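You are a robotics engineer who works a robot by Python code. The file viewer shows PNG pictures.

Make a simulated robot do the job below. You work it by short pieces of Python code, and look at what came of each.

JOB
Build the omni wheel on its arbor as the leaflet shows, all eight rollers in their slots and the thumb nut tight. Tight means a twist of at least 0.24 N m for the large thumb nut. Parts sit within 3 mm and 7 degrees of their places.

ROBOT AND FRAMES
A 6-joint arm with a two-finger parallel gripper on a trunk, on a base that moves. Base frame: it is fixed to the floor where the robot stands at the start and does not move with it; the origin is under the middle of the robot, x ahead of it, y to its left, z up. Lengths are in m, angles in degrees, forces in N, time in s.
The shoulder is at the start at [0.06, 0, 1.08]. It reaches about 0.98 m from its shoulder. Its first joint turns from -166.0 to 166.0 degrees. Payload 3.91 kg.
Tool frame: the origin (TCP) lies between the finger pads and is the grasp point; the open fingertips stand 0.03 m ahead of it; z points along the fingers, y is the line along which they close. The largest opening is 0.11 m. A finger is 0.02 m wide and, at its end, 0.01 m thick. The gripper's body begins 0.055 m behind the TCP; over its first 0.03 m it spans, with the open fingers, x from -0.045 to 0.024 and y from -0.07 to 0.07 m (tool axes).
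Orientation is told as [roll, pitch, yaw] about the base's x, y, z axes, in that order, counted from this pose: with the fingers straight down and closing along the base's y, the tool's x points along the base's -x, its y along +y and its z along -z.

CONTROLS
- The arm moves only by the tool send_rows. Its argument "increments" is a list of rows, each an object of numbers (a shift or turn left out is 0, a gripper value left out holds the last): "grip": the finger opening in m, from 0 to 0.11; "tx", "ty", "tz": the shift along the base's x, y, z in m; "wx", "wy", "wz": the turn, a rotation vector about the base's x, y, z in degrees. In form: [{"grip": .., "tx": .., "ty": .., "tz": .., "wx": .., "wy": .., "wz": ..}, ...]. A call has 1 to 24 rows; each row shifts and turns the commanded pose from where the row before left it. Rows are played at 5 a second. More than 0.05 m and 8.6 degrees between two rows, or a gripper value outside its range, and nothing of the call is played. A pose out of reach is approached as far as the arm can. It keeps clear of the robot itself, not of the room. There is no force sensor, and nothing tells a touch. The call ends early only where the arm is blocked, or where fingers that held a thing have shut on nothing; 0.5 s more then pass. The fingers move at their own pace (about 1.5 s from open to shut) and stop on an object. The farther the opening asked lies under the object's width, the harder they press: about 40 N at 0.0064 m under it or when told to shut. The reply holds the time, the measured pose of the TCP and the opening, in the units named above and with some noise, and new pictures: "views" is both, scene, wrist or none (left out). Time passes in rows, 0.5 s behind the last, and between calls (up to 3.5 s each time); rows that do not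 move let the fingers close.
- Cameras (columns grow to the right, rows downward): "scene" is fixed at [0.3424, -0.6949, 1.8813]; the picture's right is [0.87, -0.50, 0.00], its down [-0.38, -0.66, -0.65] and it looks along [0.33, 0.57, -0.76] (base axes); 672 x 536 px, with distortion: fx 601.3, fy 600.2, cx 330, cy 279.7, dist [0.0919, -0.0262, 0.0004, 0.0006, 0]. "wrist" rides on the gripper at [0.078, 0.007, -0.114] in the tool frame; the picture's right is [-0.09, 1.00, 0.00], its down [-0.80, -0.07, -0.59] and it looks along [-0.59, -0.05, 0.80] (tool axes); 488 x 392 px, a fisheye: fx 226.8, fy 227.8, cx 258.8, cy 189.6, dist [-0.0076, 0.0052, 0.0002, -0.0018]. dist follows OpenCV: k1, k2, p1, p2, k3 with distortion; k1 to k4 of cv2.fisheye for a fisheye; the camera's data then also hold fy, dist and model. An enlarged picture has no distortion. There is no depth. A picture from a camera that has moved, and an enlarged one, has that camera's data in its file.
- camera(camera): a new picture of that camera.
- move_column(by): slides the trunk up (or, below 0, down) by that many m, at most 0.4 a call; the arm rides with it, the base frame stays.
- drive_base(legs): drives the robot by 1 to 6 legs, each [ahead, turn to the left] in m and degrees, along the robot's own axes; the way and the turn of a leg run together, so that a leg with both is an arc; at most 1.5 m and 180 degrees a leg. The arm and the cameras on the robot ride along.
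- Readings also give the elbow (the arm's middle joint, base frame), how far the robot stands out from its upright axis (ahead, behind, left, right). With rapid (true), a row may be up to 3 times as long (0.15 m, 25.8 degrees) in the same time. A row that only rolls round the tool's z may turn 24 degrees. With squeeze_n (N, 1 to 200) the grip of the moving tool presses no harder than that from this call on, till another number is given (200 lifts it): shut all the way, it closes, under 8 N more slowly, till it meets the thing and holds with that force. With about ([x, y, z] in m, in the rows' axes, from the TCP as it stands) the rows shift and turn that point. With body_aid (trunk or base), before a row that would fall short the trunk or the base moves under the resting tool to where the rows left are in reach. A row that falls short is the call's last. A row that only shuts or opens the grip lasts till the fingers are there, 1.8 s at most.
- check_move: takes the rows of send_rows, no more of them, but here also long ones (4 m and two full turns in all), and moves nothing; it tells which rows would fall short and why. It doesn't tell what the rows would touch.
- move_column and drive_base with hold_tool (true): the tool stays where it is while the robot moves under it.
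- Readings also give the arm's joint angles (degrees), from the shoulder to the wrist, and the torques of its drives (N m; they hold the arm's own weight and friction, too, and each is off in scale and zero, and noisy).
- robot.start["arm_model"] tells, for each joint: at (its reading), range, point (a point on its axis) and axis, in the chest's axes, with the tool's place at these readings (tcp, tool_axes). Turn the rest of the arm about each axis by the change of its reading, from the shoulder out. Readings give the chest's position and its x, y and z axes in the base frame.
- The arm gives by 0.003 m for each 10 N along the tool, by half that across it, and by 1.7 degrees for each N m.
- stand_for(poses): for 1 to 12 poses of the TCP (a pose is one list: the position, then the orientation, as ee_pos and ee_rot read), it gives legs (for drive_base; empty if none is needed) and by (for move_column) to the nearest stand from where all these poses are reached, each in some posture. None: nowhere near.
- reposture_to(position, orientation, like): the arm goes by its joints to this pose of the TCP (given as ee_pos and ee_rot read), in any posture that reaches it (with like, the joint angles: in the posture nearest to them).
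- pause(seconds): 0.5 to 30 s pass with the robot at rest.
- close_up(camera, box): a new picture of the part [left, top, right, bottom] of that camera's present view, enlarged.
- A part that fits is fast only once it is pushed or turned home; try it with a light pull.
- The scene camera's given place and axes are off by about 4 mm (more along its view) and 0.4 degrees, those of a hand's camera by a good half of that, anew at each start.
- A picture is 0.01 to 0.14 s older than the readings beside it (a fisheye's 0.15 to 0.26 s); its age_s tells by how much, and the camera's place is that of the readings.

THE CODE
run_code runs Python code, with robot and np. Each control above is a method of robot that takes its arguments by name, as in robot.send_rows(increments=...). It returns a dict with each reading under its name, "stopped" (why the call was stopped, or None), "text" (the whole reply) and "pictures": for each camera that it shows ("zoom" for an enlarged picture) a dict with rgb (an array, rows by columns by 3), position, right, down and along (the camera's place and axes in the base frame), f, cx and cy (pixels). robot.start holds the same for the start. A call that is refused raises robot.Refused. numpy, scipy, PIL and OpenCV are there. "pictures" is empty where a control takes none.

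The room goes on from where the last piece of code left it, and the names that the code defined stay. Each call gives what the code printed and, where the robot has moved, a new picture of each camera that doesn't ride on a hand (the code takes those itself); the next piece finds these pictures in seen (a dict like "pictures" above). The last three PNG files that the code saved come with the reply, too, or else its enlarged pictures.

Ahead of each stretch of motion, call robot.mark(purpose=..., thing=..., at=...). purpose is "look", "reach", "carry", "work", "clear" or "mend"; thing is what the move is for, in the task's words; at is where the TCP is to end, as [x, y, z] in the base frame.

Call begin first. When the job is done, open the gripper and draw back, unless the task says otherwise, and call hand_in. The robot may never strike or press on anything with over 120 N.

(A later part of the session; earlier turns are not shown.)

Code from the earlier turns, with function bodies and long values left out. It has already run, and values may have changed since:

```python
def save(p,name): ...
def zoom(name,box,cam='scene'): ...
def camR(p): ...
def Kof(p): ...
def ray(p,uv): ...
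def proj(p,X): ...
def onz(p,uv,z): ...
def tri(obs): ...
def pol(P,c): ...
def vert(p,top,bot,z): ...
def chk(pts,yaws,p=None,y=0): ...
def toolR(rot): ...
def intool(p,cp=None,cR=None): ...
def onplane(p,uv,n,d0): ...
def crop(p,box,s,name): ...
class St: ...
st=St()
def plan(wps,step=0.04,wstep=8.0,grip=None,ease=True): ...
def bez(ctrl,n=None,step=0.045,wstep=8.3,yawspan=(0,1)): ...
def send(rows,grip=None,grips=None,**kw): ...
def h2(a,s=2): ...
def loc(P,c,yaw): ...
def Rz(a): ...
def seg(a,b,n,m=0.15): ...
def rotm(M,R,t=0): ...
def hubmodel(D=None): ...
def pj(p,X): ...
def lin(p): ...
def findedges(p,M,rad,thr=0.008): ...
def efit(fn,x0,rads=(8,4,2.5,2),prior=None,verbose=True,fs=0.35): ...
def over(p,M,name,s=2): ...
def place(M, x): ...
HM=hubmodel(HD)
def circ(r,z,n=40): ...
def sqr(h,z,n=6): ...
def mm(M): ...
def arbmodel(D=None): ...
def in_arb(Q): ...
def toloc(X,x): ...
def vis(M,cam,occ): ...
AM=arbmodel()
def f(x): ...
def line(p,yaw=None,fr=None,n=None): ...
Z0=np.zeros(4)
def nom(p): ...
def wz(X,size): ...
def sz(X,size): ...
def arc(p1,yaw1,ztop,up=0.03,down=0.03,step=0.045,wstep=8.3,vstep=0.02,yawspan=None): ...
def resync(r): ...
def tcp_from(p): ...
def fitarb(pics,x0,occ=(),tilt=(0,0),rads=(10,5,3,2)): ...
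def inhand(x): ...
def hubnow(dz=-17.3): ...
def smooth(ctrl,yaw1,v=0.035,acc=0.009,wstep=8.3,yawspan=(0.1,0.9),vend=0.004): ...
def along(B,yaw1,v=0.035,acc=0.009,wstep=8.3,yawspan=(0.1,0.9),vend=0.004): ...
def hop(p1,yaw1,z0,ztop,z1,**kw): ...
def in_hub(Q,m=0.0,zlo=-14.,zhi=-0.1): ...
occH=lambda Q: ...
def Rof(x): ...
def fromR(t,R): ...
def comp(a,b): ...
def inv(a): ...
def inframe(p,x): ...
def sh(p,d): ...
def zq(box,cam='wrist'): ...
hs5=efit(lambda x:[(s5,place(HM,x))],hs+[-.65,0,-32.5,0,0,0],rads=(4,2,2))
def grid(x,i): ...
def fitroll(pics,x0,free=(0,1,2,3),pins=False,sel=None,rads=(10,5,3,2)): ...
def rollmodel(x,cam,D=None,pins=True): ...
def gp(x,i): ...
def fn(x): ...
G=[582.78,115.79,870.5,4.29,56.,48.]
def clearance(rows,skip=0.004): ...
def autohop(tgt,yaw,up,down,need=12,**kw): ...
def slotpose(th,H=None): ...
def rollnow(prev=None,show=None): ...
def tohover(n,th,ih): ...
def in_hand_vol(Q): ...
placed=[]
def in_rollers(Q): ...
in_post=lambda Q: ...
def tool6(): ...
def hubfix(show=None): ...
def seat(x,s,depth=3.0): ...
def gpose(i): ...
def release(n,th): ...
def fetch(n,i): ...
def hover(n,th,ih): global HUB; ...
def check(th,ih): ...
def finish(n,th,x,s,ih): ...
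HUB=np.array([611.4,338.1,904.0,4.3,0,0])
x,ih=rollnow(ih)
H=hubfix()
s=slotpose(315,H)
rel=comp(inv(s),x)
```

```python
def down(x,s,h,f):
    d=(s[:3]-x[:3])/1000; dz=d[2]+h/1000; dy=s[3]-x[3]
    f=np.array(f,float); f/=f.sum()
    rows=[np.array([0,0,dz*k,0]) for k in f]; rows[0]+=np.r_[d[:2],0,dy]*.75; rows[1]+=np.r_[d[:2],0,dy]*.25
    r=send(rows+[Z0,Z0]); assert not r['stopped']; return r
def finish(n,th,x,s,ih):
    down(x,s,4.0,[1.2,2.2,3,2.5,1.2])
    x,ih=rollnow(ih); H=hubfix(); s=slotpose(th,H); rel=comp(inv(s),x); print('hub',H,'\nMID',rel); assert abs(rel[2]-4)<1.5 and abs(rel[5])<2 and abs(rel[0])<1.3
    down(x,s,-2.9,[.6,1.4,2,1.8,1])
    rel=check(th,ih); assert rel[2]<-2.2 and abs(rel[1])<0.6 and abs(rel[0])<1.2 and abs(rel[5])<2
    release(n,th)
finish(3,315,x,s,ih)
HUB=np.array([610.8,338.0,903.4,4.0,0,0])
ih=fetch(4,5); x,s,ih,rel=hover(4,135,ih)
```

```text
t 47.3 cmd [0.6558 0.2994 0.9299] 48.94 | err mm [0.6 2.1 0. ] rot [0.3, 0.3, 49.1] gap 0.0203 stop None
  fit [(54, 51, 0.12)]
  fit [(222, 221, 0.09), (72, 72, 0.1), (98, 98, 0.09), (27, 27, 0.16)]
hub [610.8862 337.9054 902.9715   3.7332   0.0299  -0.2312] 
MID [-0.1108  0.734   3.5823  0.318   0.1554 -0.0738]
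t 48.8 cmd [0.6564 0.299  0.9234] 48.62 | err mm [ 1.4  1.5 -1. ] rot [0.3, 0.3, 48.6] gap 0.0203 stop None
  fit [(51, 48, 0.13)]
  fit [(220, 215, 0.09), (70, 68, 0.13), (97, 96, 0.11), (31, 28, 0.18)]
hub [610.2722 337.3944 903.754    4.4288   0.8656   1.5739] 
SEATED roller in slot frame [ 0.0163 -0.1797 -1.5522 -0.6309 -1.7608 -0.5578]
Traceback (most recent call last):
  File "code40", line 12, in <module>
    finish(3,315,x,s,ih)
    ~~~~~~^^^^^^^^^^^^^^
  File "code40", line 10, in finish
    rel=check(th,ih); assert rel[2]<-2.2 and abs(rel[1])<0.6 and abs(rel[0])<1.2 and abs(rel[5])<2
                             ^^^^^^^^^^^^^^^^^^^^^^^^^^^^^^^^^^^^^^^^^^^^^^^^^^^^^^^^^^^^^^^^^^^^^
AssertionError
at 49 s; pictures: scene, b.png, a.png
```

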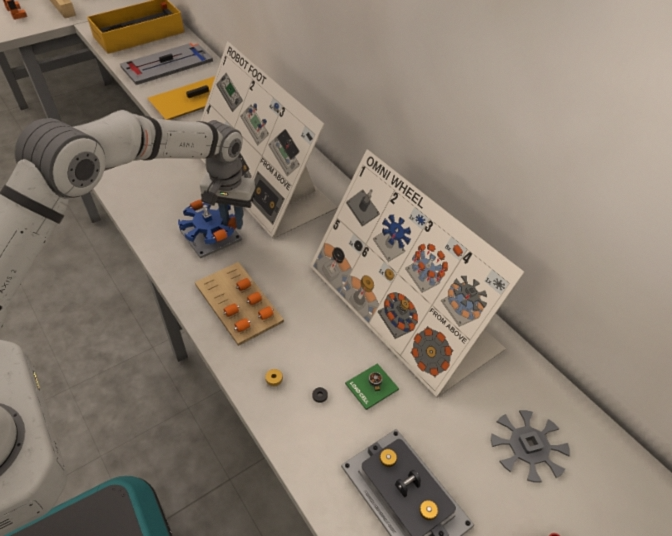

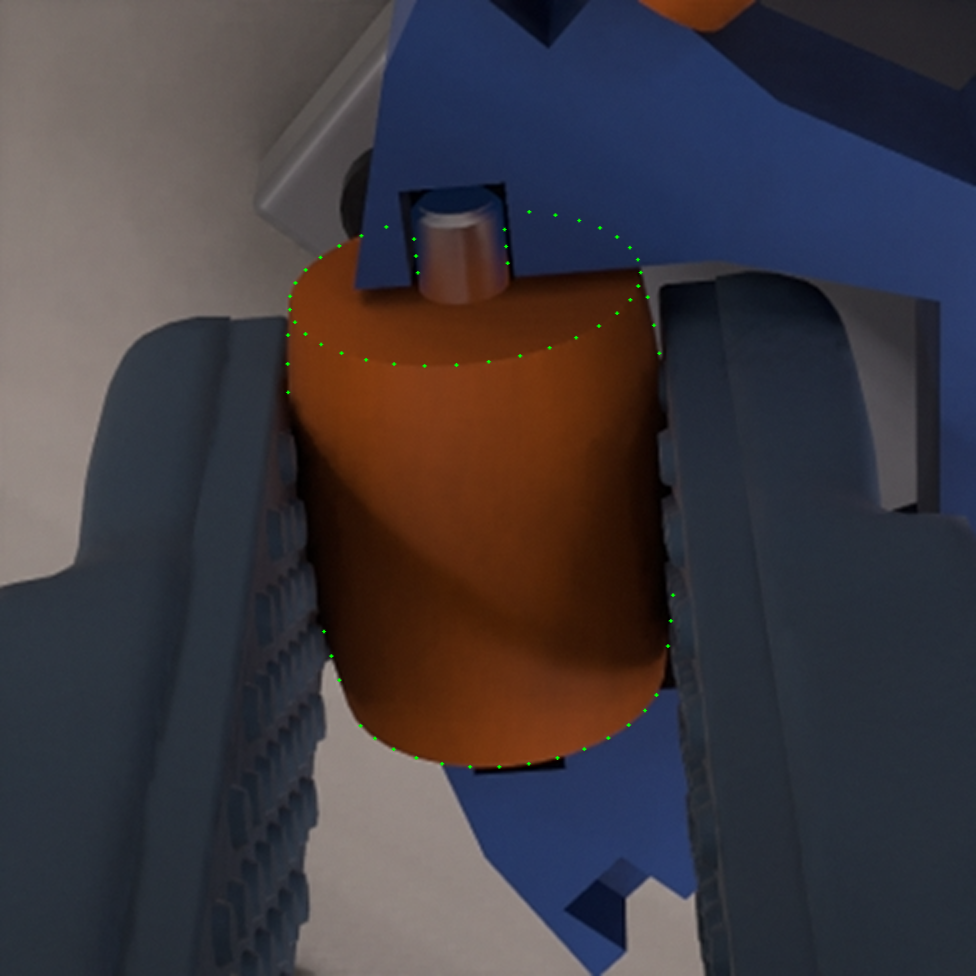

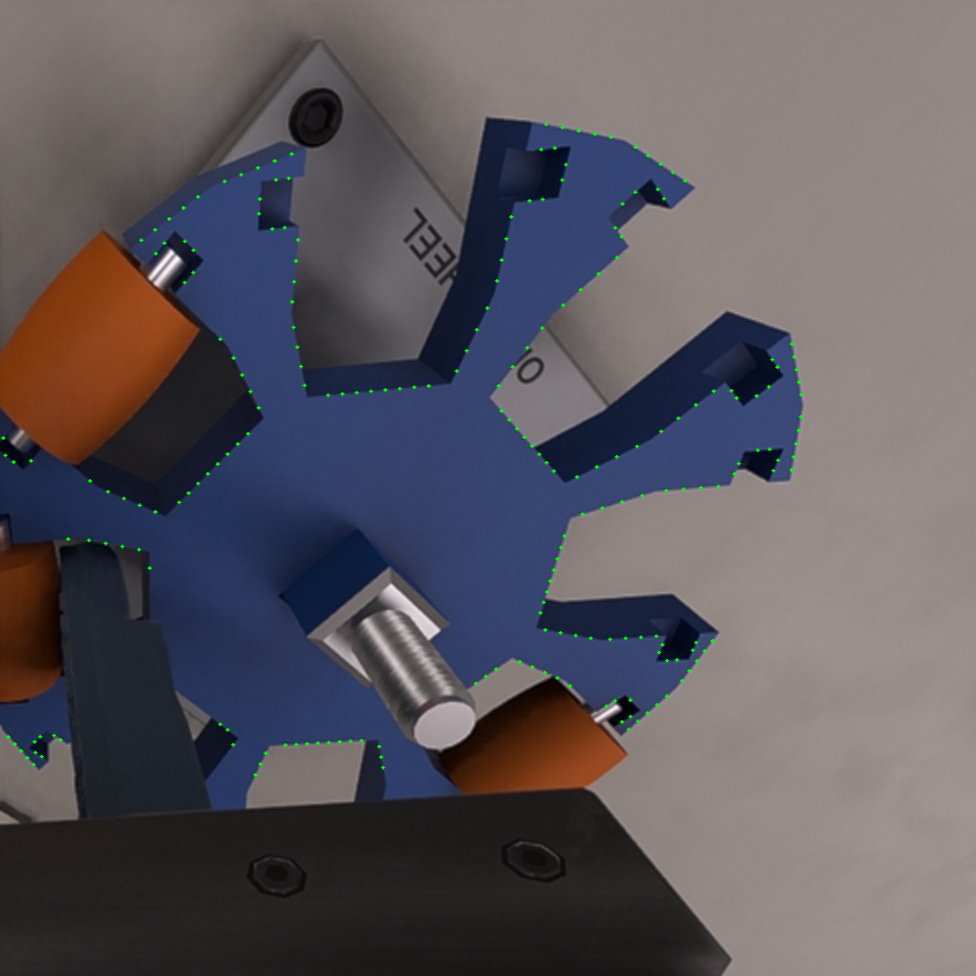

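```python
release(3,315); robot.pause(seconds=0.5); placed.pop(); rel=check(315,ih); placed.append(315)
for p,y,r_ in st.log[-9:]: print(p,round(y,2),r_['joint angles'])
```

```text
released 49.4 0.0273 None
  fit [(53, 45, 0.22)]
  fit [(216, 213, 0.1), (69, 67, 0.14), (97, 97, 0.1), (33, 28, 0.19)]
hub [610.7276 337.0594 903.9338   4.0818   0.1579  -0.0061] 
SEATED roller in slot frame [ 0.3737 -0.4343 -3.1022  0.0764 -0.1005 -0.1469]
[0.616  0.2778 0.9413] 4.32 [-26.5, 43.9, 0.0, 83.6, 0.4, 52.5, 22.0]
[0.6162 0.2786 0.9241] 4.25 [-26.6, 45.4, 0.0, 83.9, 0.4, 50.7, 22.0]
[0.6053 0.1898 0.8939] 4.2 [-19.2, 43.0, 0.0, 94.5, 0.5, 42.5, 14.5]
[0.6078 0.3983 0.9403] 4.2 [-36.0, 51.9, 0.0, 68.1, 0.3, 60.0, 31.5]
[0.6082 0.3979 0.9245] 4.14 [-36.0, 53.1, 0.0, 68.3, 0.3, 58.5, 31.5]
[0.5531 0.1377 0.8939] 4.2 [-15.6, 36.5, 0.0, 108.3, 0.4, 35.4, 10.9]
[0.6574 0.2997 0.9406] 49.25 [-26.6, 50.8, 0.0, 70.0, 0.3, 59.5, -22.7]
[0.6558 0.2994 0.9299] 48.94 [-26.7, 51.3, 0.0, 70.9, 0.3, 58.2, -22.6]
[0.6564 0.299  0.9234] 48.62 [-26.6, 51.9, 0.0, 70.8, 0.4, 57.7, -22.2]
at 50 s; pictures: scene, b.png, a.png
```

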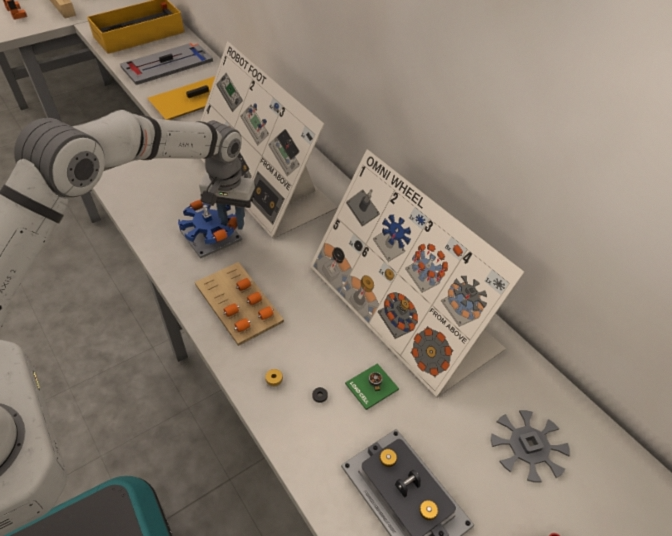

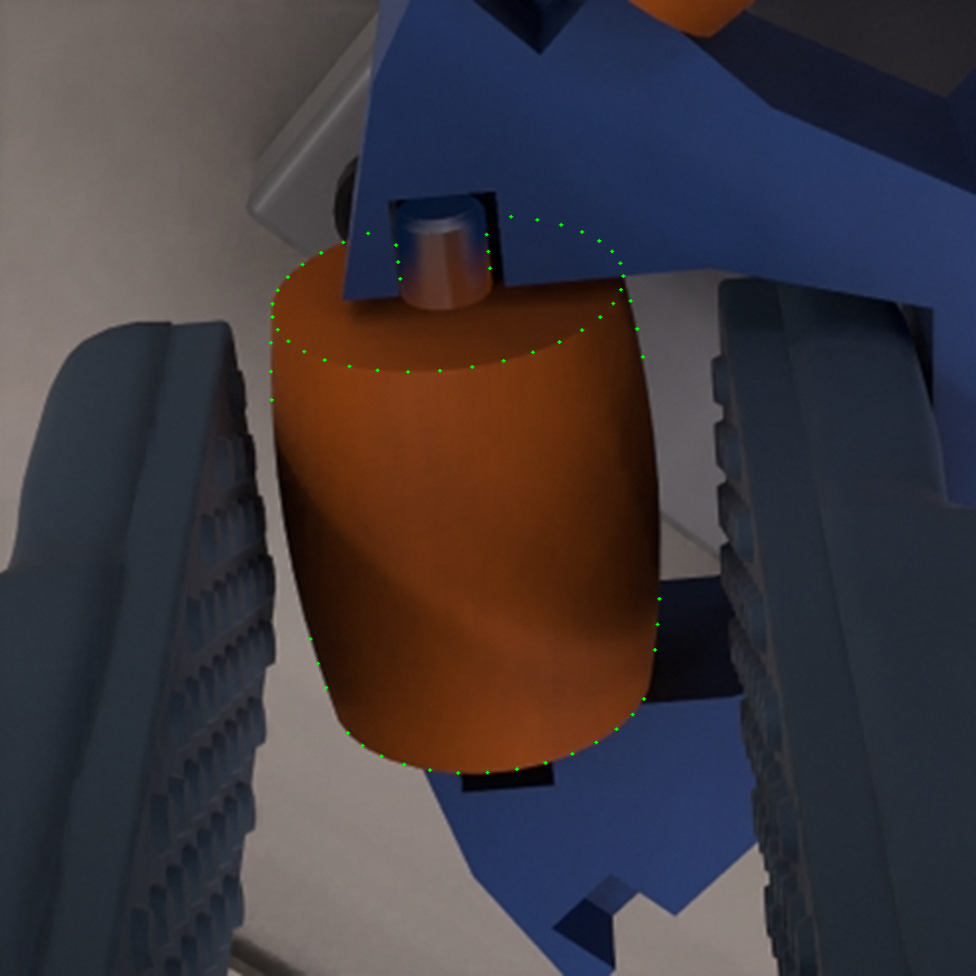

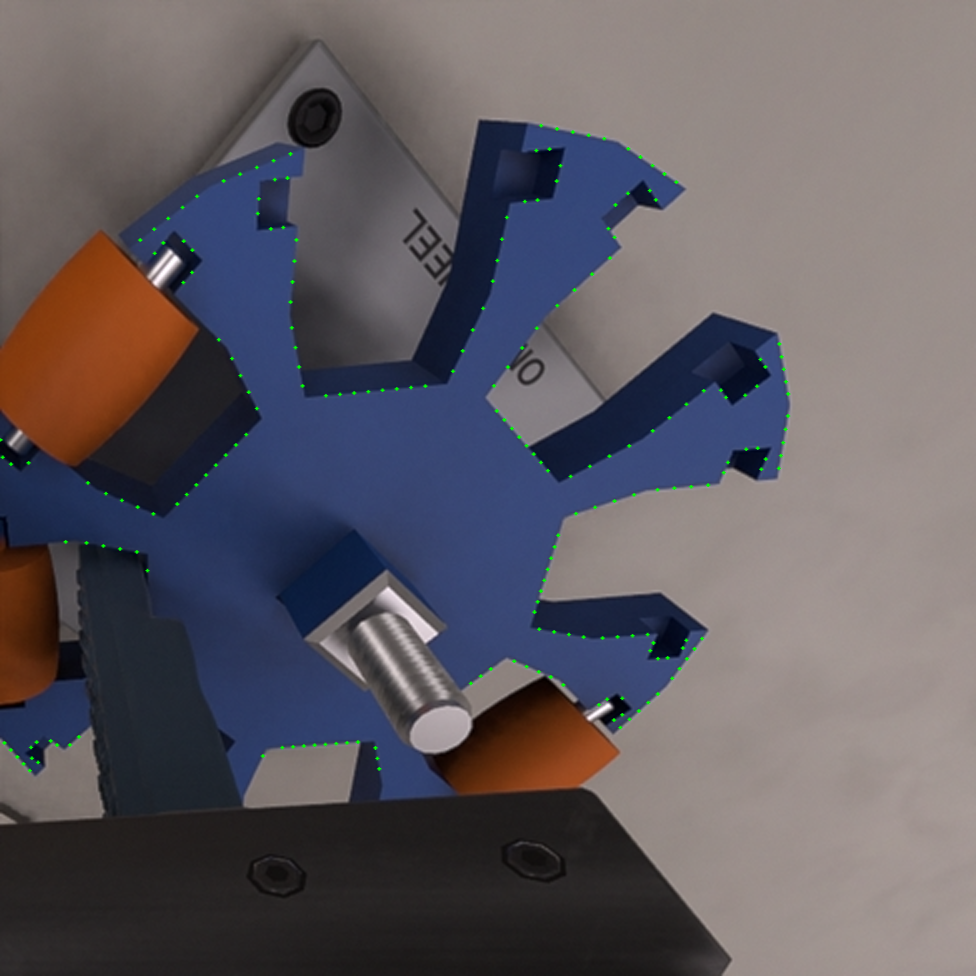

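```python
def hubscene(name=None):
    s5=sz([.610,.341,.905],100); v=vis(place(HM,hs5),s5['position'],[(in_rollers,hs5),(in_post,hs5)])
    d=hs5[:3]-s5['position']*1000; d/=np.linalg.norm(d)
    x=efit(lambda x:[(s5,place(HM,x)[v])],hs5,rads=(4,2,2),prior=lambda x:[(x[1]-hs5[1])*3]); print('scene: hub moved by',x-hs5)
    if name: save(s5,name)
hubscene('c.png')
H=hubfix()
zt=wz(H[:3]/1000+[0,0,.028],70); zp=wz(H[:3]/1000+[-.03,-.02,-.046],150)
A0=np.r_[H[:2],H[2]-14,4.3,0,0]; v=vis(place(AM,A0),zt['position'],[(in_arb,A0),(occH,H),(in_rollers,H),(in_hand_vol,tool6())])
A=efit(lambda x:[(t,place(AM,list(x)+[0.04,-.2])[v]) for t in (zt,zp)],A0[:4],rads=(8,4,2,2)); print(H,A); over(zt,place(AM,list(A)+[0.04,-.2])[v],'a.png')
```

```text
fit [(251, 235, 0.1)]
scene: hub moved by [ 0.091  -0.0323 -0.4839 -0.4147 -0.1033 -0.2905]
  fit [(216, 213, 0.1), (69, 67, 0.14), (97, 97, 0.1), (33, 30, 0.13)]
  fit [(76, 59, 0.25), (48, 39, 0.28)]
[610.7262 337.0616 903.9326   4.0824   0.1611  -0.0093] [610.4677 336.9008 890.1016   4.2252]
at 50 s; pictures: c.png, a.png
```

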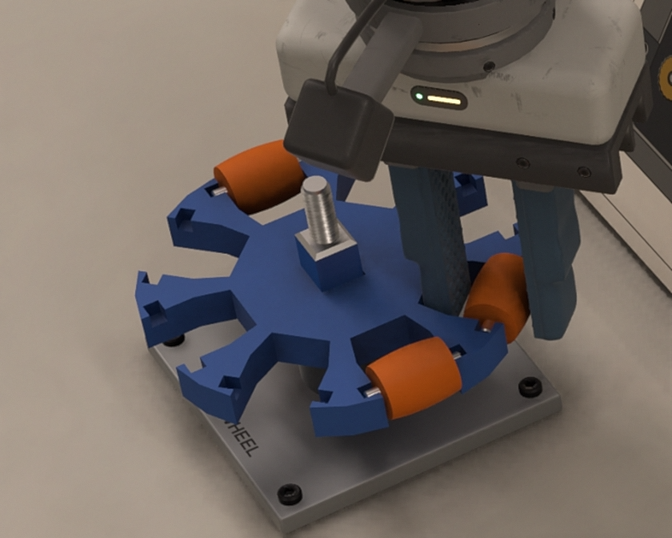

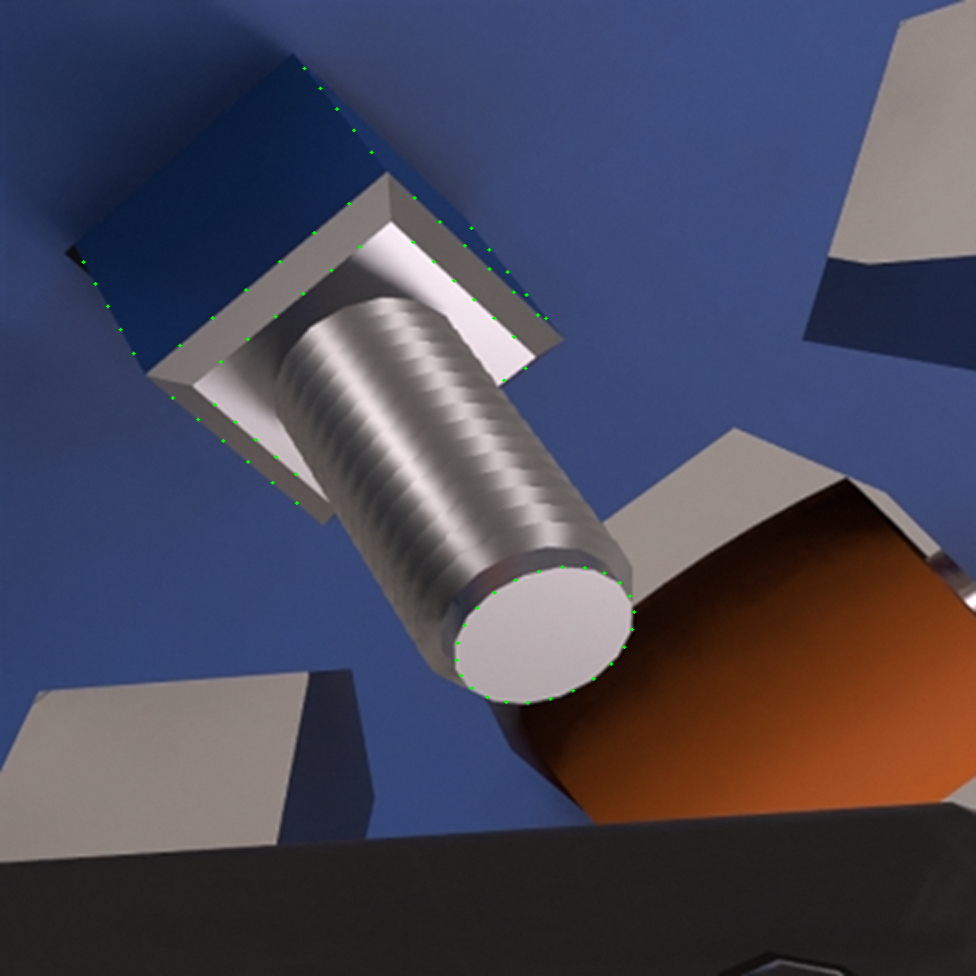

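```python
def down(x,s,h,f,gain=1.0,gy=1.0):
    d=(s[:3]-x[:3])/1000; dz=d[2]+h/1000; dy=(s[3]-x[3])*gy; d=d*gain
    f=np.array(f,float); f/=f.sum()
    rows=[np.array([0,0,dz*k,0]) for k in f]; rows[0]+=np.r_[d[:2],0,dy]*.75; rows[1]+=np.r_[d[:2],0,dy]*.25
    r=send(rows+[Z0,Z0]); assert not r['stopped']; return r
def finish(n,th,x,s,ih):
    down(x,s,3.5,[1.2,2.2,3,2.5,1.2],0.85)
    x,ih=rollnow(ih); H=hubfix(); s=slotpose(th,H); rel=comp(inv(s),x); print('hub',H,'\nMID',rel); assert abs(rel[2]-3.5)<1.5 and abs(rel[5])<2 and abs(rel[0])<1.3
    down(x,s,-2.7,[.6,1.4,2,1.8,1],0.8,0)
    rel=check(th,ih); assert rel[2]<-1.2 and abs(rel[1])<0.6 and abs(rel[0])<1.2 and abs(rel[5])<2
    release(n,th)
HUB=np.array([610.8,337.7,903.6,4.0,0,0])
ih=fetch(4,5); x,s,ih,rel=hover(4,135,ih)
```

```text
t 53.6 cmd [0.6089 0.1419 0.8939] 4.2 | err mm [-0.1  1.8  1.1] rot [0.1, 0.1, 4.2] gap 0.0203 stop None
  fit [(61, 57, 0.13)]
in hand [ -0.9548  -0.1124 -24.0072   0.1224   0.0001  -0.0461]
18 1.0166355398214086
t 57.3 cmd [0.5661 0.3779 0.9411] 48.88 | err mm [-0.3  2.   0.4] rot [0.3, 0.1, 48.7] gap 0.0203 stop None
  fit [(58, 56, 0.11)]
  fit [(217, 210, 0.11), (99, 99, 0.08), (89, 88, 0.09), (37, 37, 0.15)]
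hub [611.7919 337.3279 902.5131   4.1647   0.0548  -0.1518] 
in hand [ -0.9204  -0.1005 -24.0589   0.1507   0.      -0.0277]
roller in slot frame [-0.1242  0.9851 14.6197 -0.1364  0.0789  0.113 ]
at 57 s; pictures: scene, b.png, a.png
```

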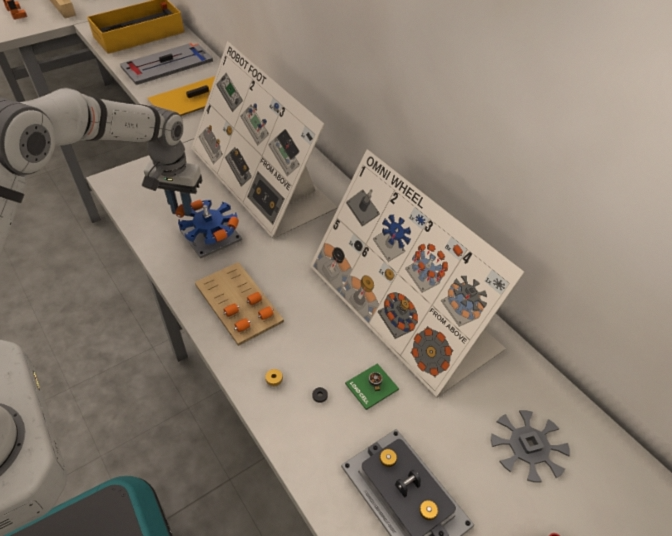

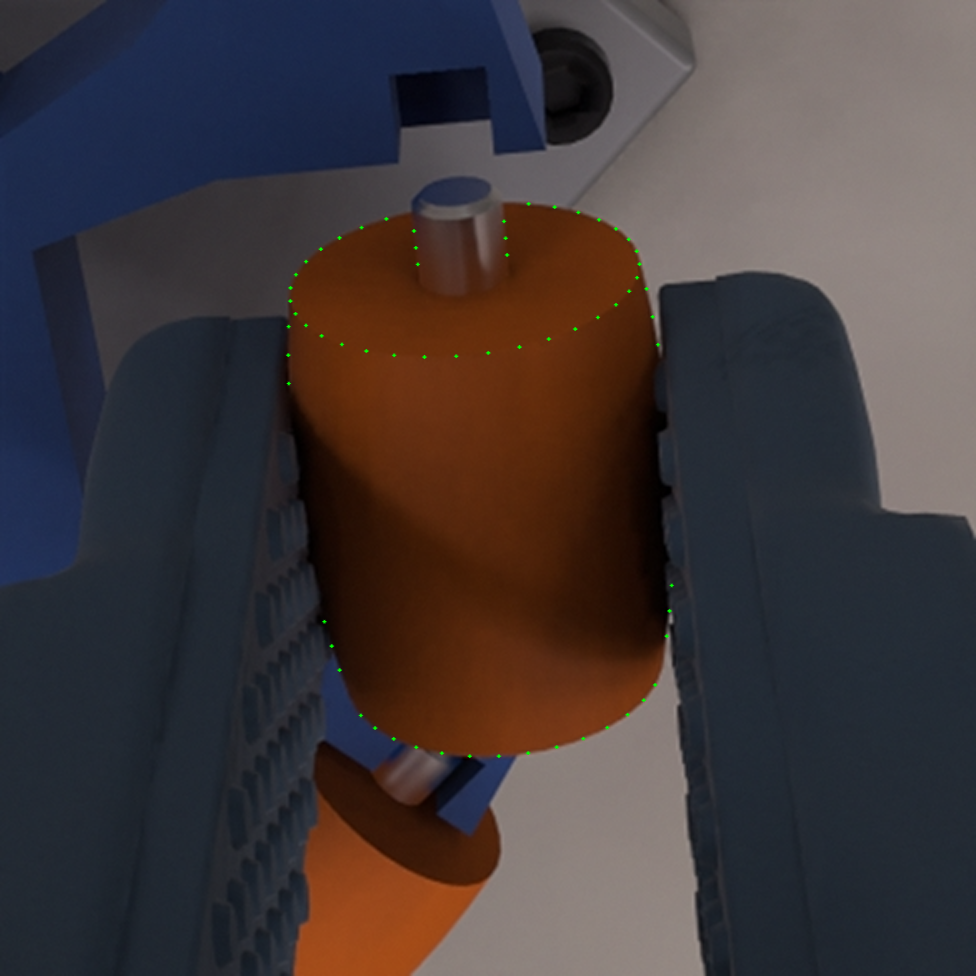

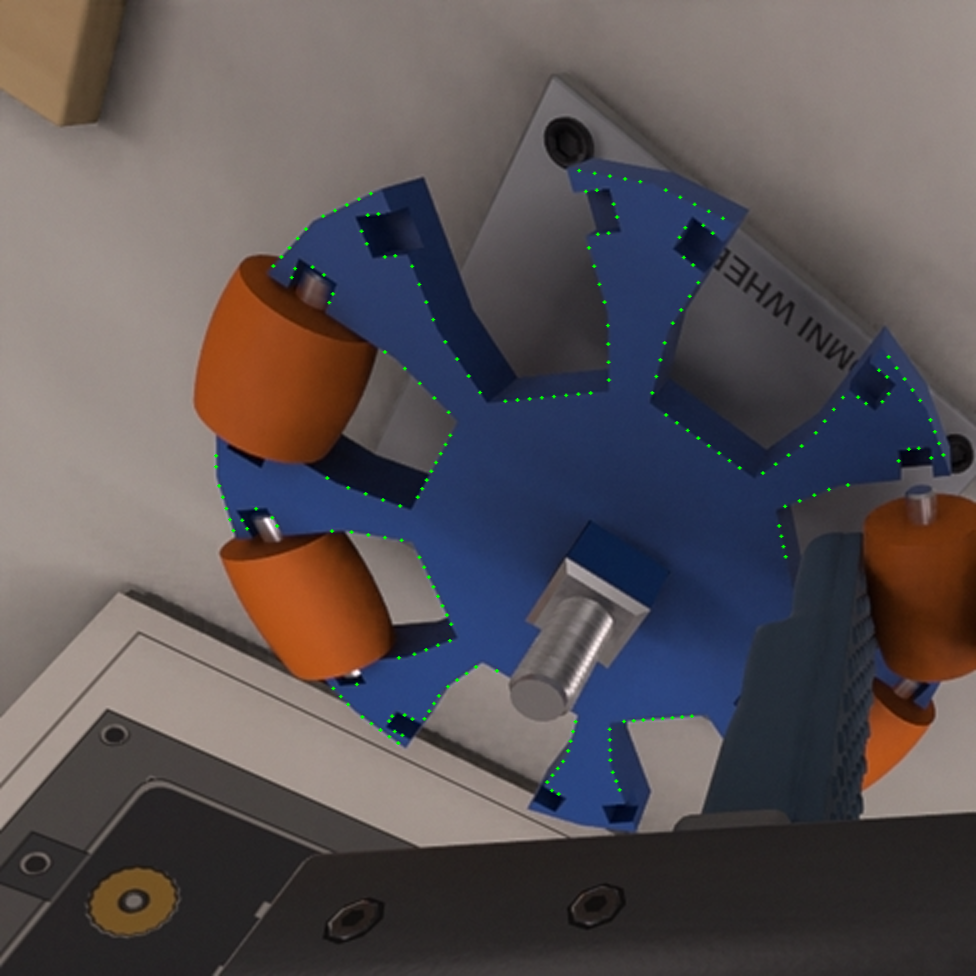

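```python
finish(4,135,x,s,ih)
HUB=np.array([611.2,338.0,903.6,4.1,0,0])
ih=fetch(5,2); x,s,ih,rel=hover(5,225,ih)
```

```text
t 59.0 cmd [0.5668 0.3774 0.93  ] 49.01 | err mm [0.8 2.  0.1] rot [0.3, 0.1, 48.7] gap 0.0203 stop None
  fit [(54, 53, 0.11)]
  fit [(207, 201, 0.1), (90, 90, 0.1), (80, 80, 0.11), (31, 31, 0.22)]
hub [611.1055 337.4444 904.5557   4.3134   0.0688  -0.1625] 
MID [ 0.494  -0.4554  1.475  -0.1908  0.0781  0.0702]
Traceback (most recent call last):
  File "code44", line 1, in <module>
    finish(4,135,x,s,ih)
    ~~~~~~^^^^^^^^^^^^^^
  File "code43", line 8, in finish
    x,ih=rollnow(ih); H=hubfix(); s=slotpose(th,H); rel=comp(inv(s),x); print('hub',H,'\nMID',rel); assert abs(rel[2]-3.5)<1.5 and abs(rel[5])<2 and abs(rel[0])<1.3
                                                                                                           ^^^^^^^^^^^^^^^^^^^^^^^^^^^^^^^^^^^^^^^^^^^^^^^^^^^^^^^^^
AssertionError
at 59 s; pictures: scene, 206_zoom.png, 207_zoom.png, 208_zoom.png
```

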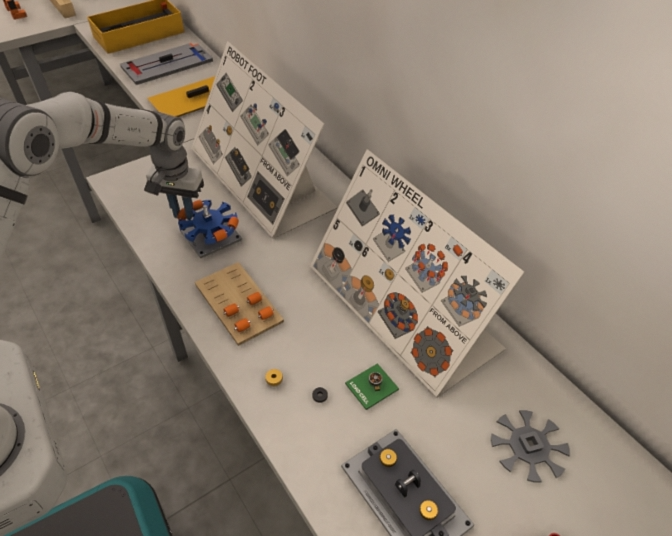

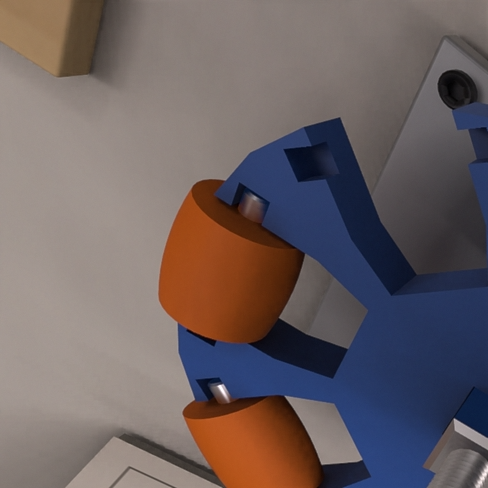

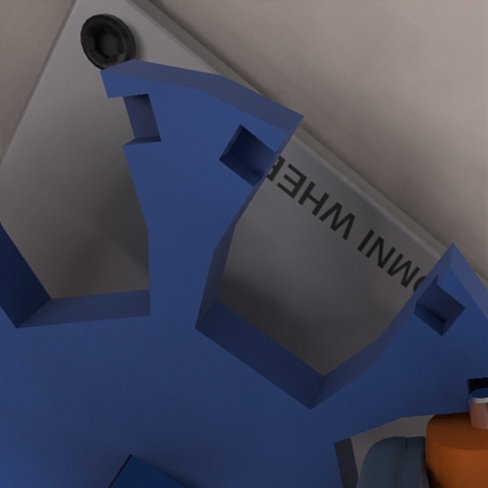

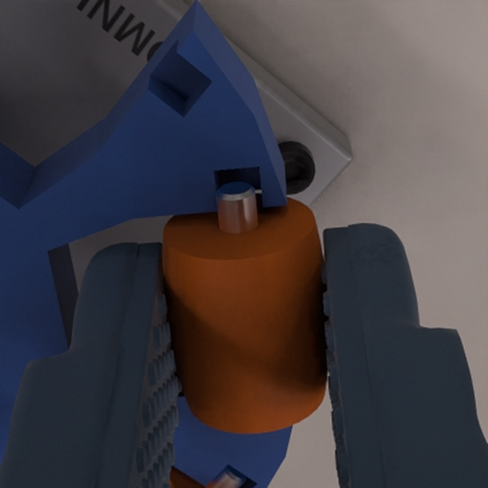

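```python
def last(n,th,x,s,ih):
    down(x,s,-2.6,[.6,1.4,2,1.8,1],0.8,0)
    rel=check(th,ih); assert rel[2]<-1.2 and abs(rel[1])<0.6 and abs(rel[0])<1.2 and abs(rel[5])<2
    release(n,th)
def finish(n,th,x,s,ih):
    down(x,s,3.7,[1.2,2.2,3,2.5,1.2],0.7)
    x,ih=rollnow(ih); H=hubfix(); s=slotpose(th,H); rel=comp(inv(s),x); print('hub',H,'\nMID',rel); assert abs(rel[2]-3.7)<2.6 and abs(rel[5])<2 and abs(rel[4])<1.5 and abs(rel[0])<1.3
    last(n,th,x,s,ih)
x,ih=rollnow(ih); H=hubfix(); s=slotpose(135,H)
last(4,135,x,s,ih)
HUB=np.array([611.2,338.0,903.6,4.1,0,0])
ih=fetch(5,2); x,s,ih,rel=hover(5,225,ih)
```

```text
fit [(54, 51, 0.12)]
  fit [(207, 201, 0.1), (90, 90, 0.1), (80, 80, 0.08), (31, 30, 0.26)]
t 60.5 cmd [0.5663 0.3773 0.9259] 49.01 | err mm [1.  1.5 0.9] rot [0.3, 0.1, 48.7] gap 0.0203 stop None
  fit [(53, 45, 0.17)]
  fit [(201, 195, 0.09), (85, 85, 0.1), (77, 77, 0.08), (34, 34, 0.13)]
hub [610.6822 337.9754 903.5913   4.173   -1.2047  -1.4103] 
SEATED roller in slot frame [-0.1909 -0.7285  0.215  -0.0571  1.8547 -0.1339]
Traceback (most recent call last):
  File "code45", line 10, in <module>
    last(4,135,x,s,ih)
    ~~~~^^^^^^^^^^^^^^
  File "code45", line 3, in last
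    rel=check(th,ih); assert rel[2]<-1.2 and abs(rel[1])<0.6 and abs(rel[0])<1.2 and abs(rel[5])<2
                             ^^^^^^^^^^^^^^^^^^^^^^^^^^^^^^^^^^^^^^^^^^^^^^^^^^^^^^^^^^^^^^^^^^^^^
AssertionError
at 61 s; pictures: scene, b.png, a.png
```

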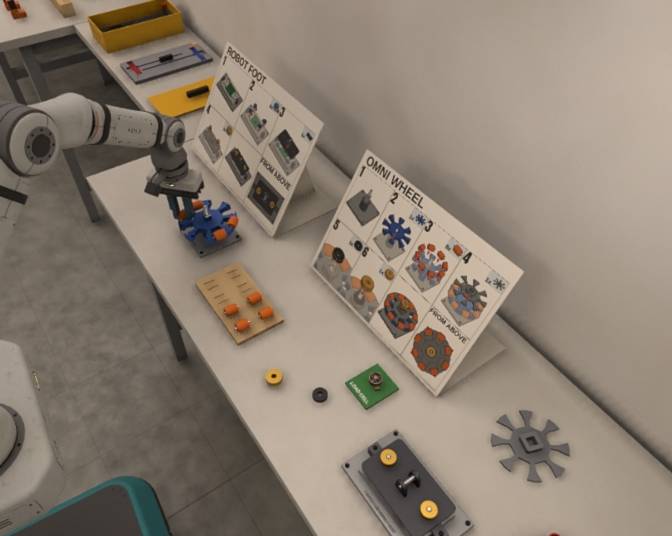

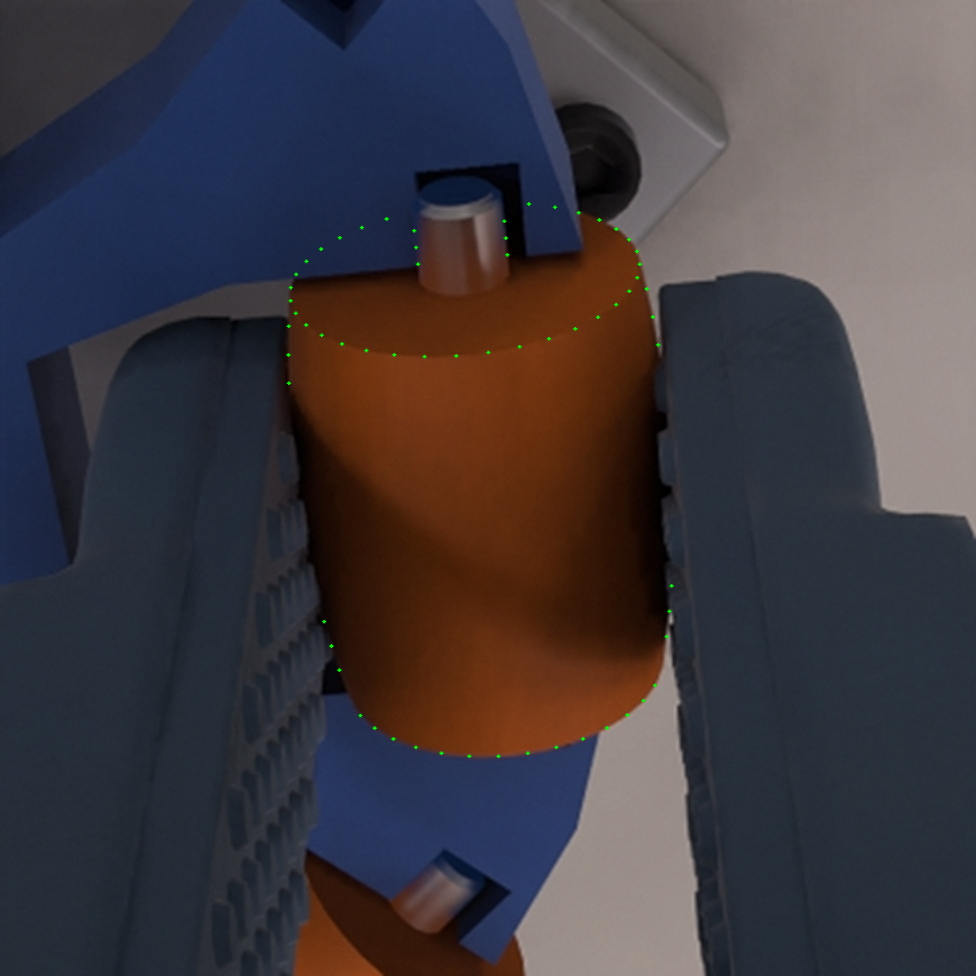

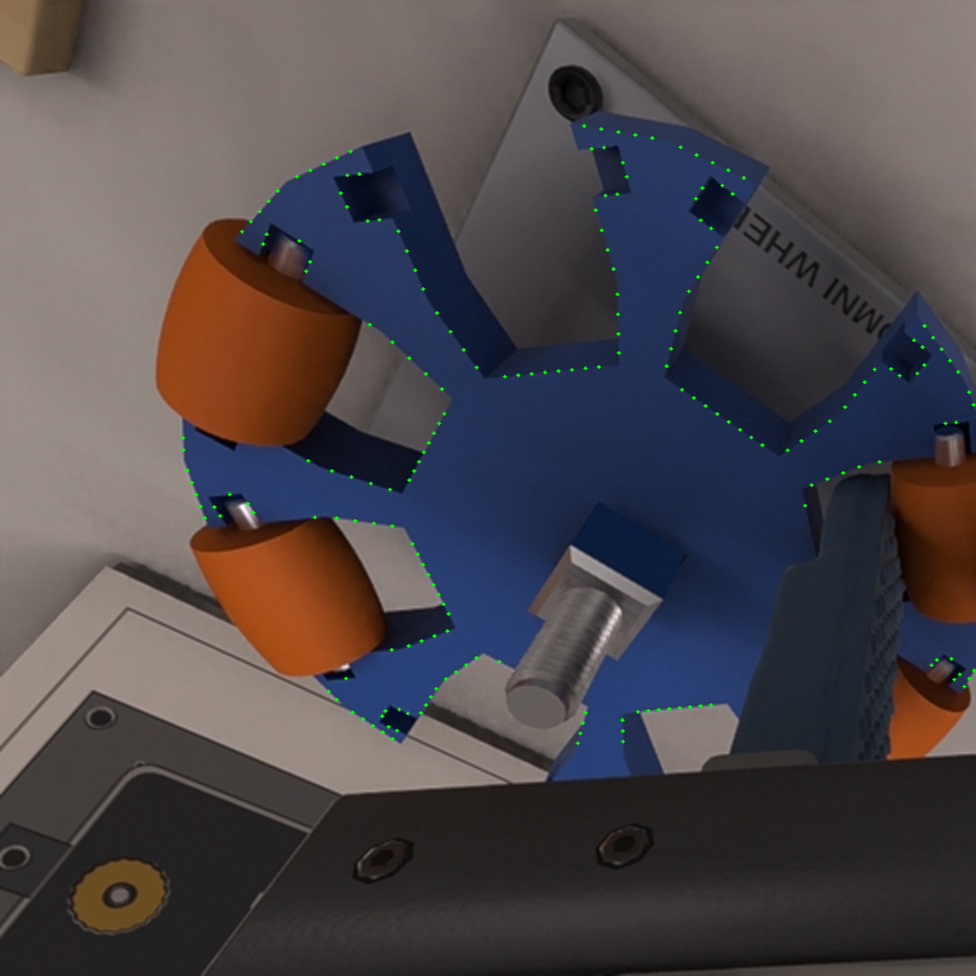

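```python
def nudge(dy,dx=0):
    d=Rz(st.yaw)@[dx/1000,dy/1000,0]; return send([np.r_[d,0],Z0,Z0])
nudge(0.8); rel=check(135,ih)
```

```text
t 61.2 cmd [0.5657 0.3779 0.9259] 49.01 | err mm [1.2 0.4 1.1] rot [0.3, 0.0, 48.7] gap 0.0203 stop None
  fit [(52, 47, 0.17)]
  fit [(201, 192, 0.09), (84, 83, 0.08), (77, 77, 0.13), (34, 33, 0.15)]
hub [610.6702 338.8037 903.272    4.611   -1.0194  -0.736 ] 
SEATED roller in slot frame [-0.3631 -0.4836 -0.0844 -0.5334  1.2202 -0.4148]
at 61 s; pictures: scene, b.png, a.png
```

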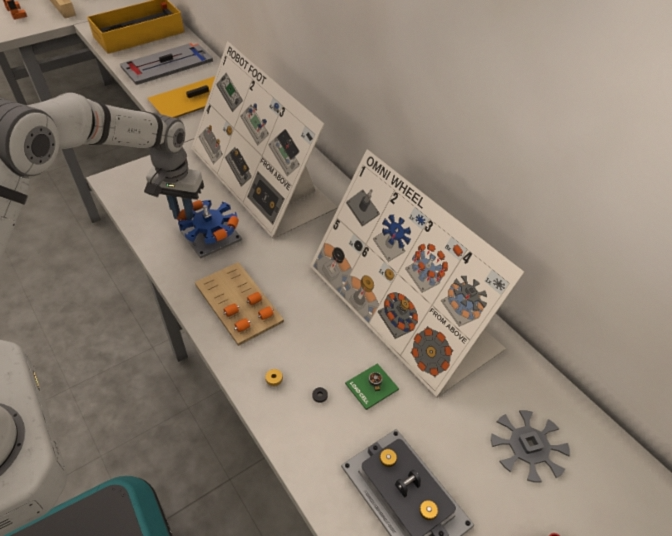

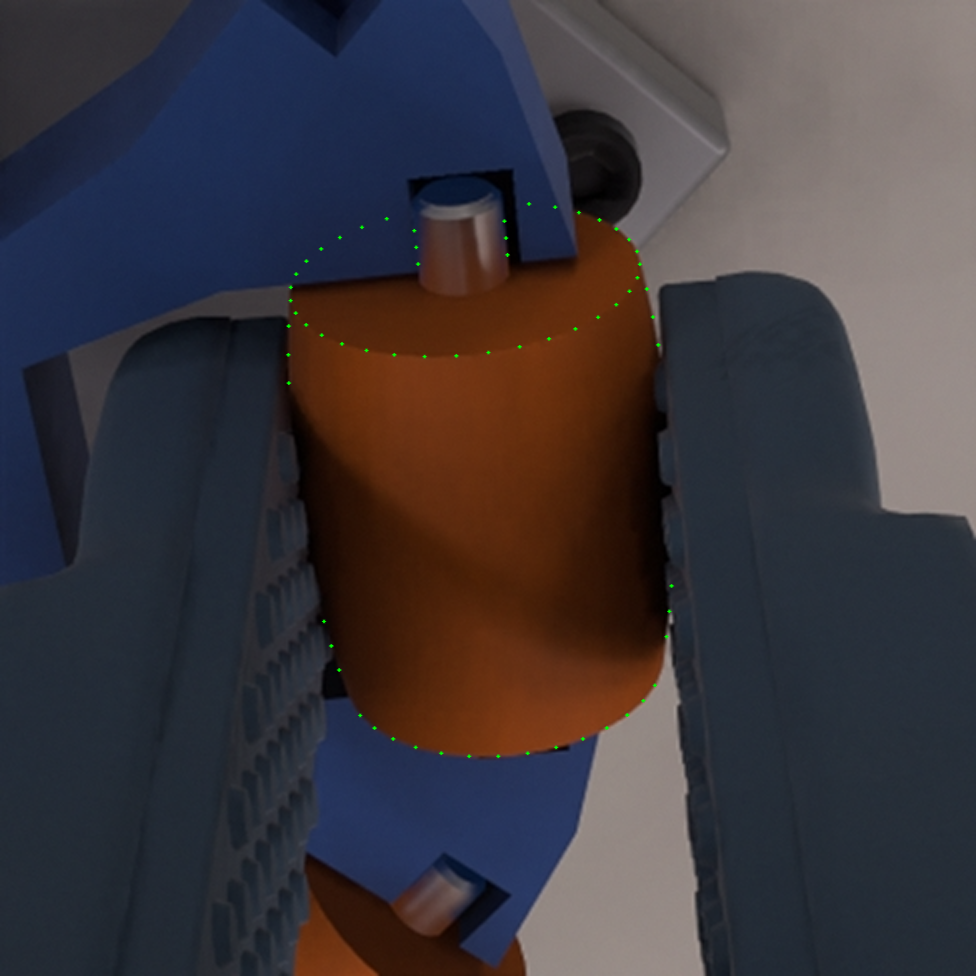

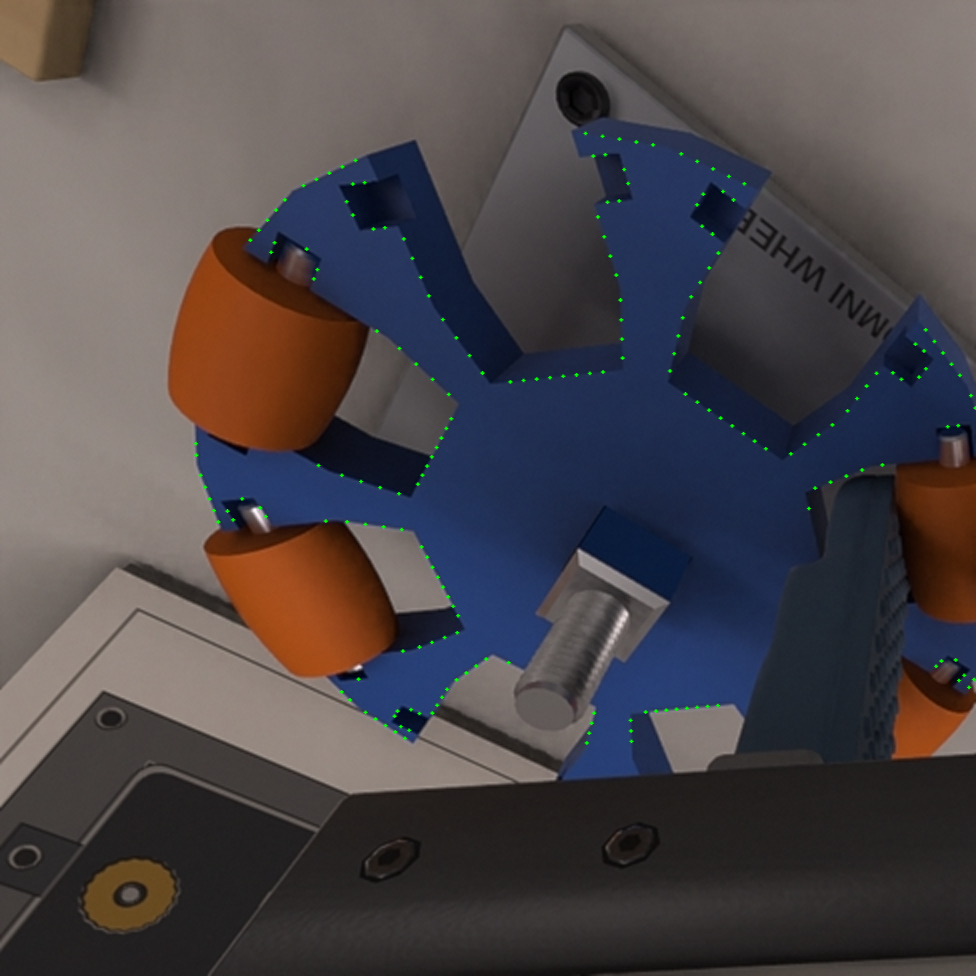

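```python
release(4,135); robot.pause(seconds=0.5); placed.pop(); rel=check(135,comp(ih,[0,0,-1.7,0,0,0])); placed.append(135); hubscene('c.png')
```

```text
released 62.1 0.0272 None
  fit [(55, 51, 0.19)]
  fit [(199, 190, 0.1), (88, 87, 0.09), (77, 77, 0.15), (32, 31, 0.22)]
hub [610.6814 338.3663 904.331    4.5344  -0.0286  -0.154 ] 
SEATED roller in slot frame [-0.1953 -0.2179 -3.095   0.1609  0.1345 -0.0993]
  fit [(288, 281, 0.1)]
scene: hub moved by [ 0.2332 -0.09   -0.7239 -0.1727 -0.0874 -0.2843]
at 63 s; pictures: scene, b.png, a.png, c.png
```

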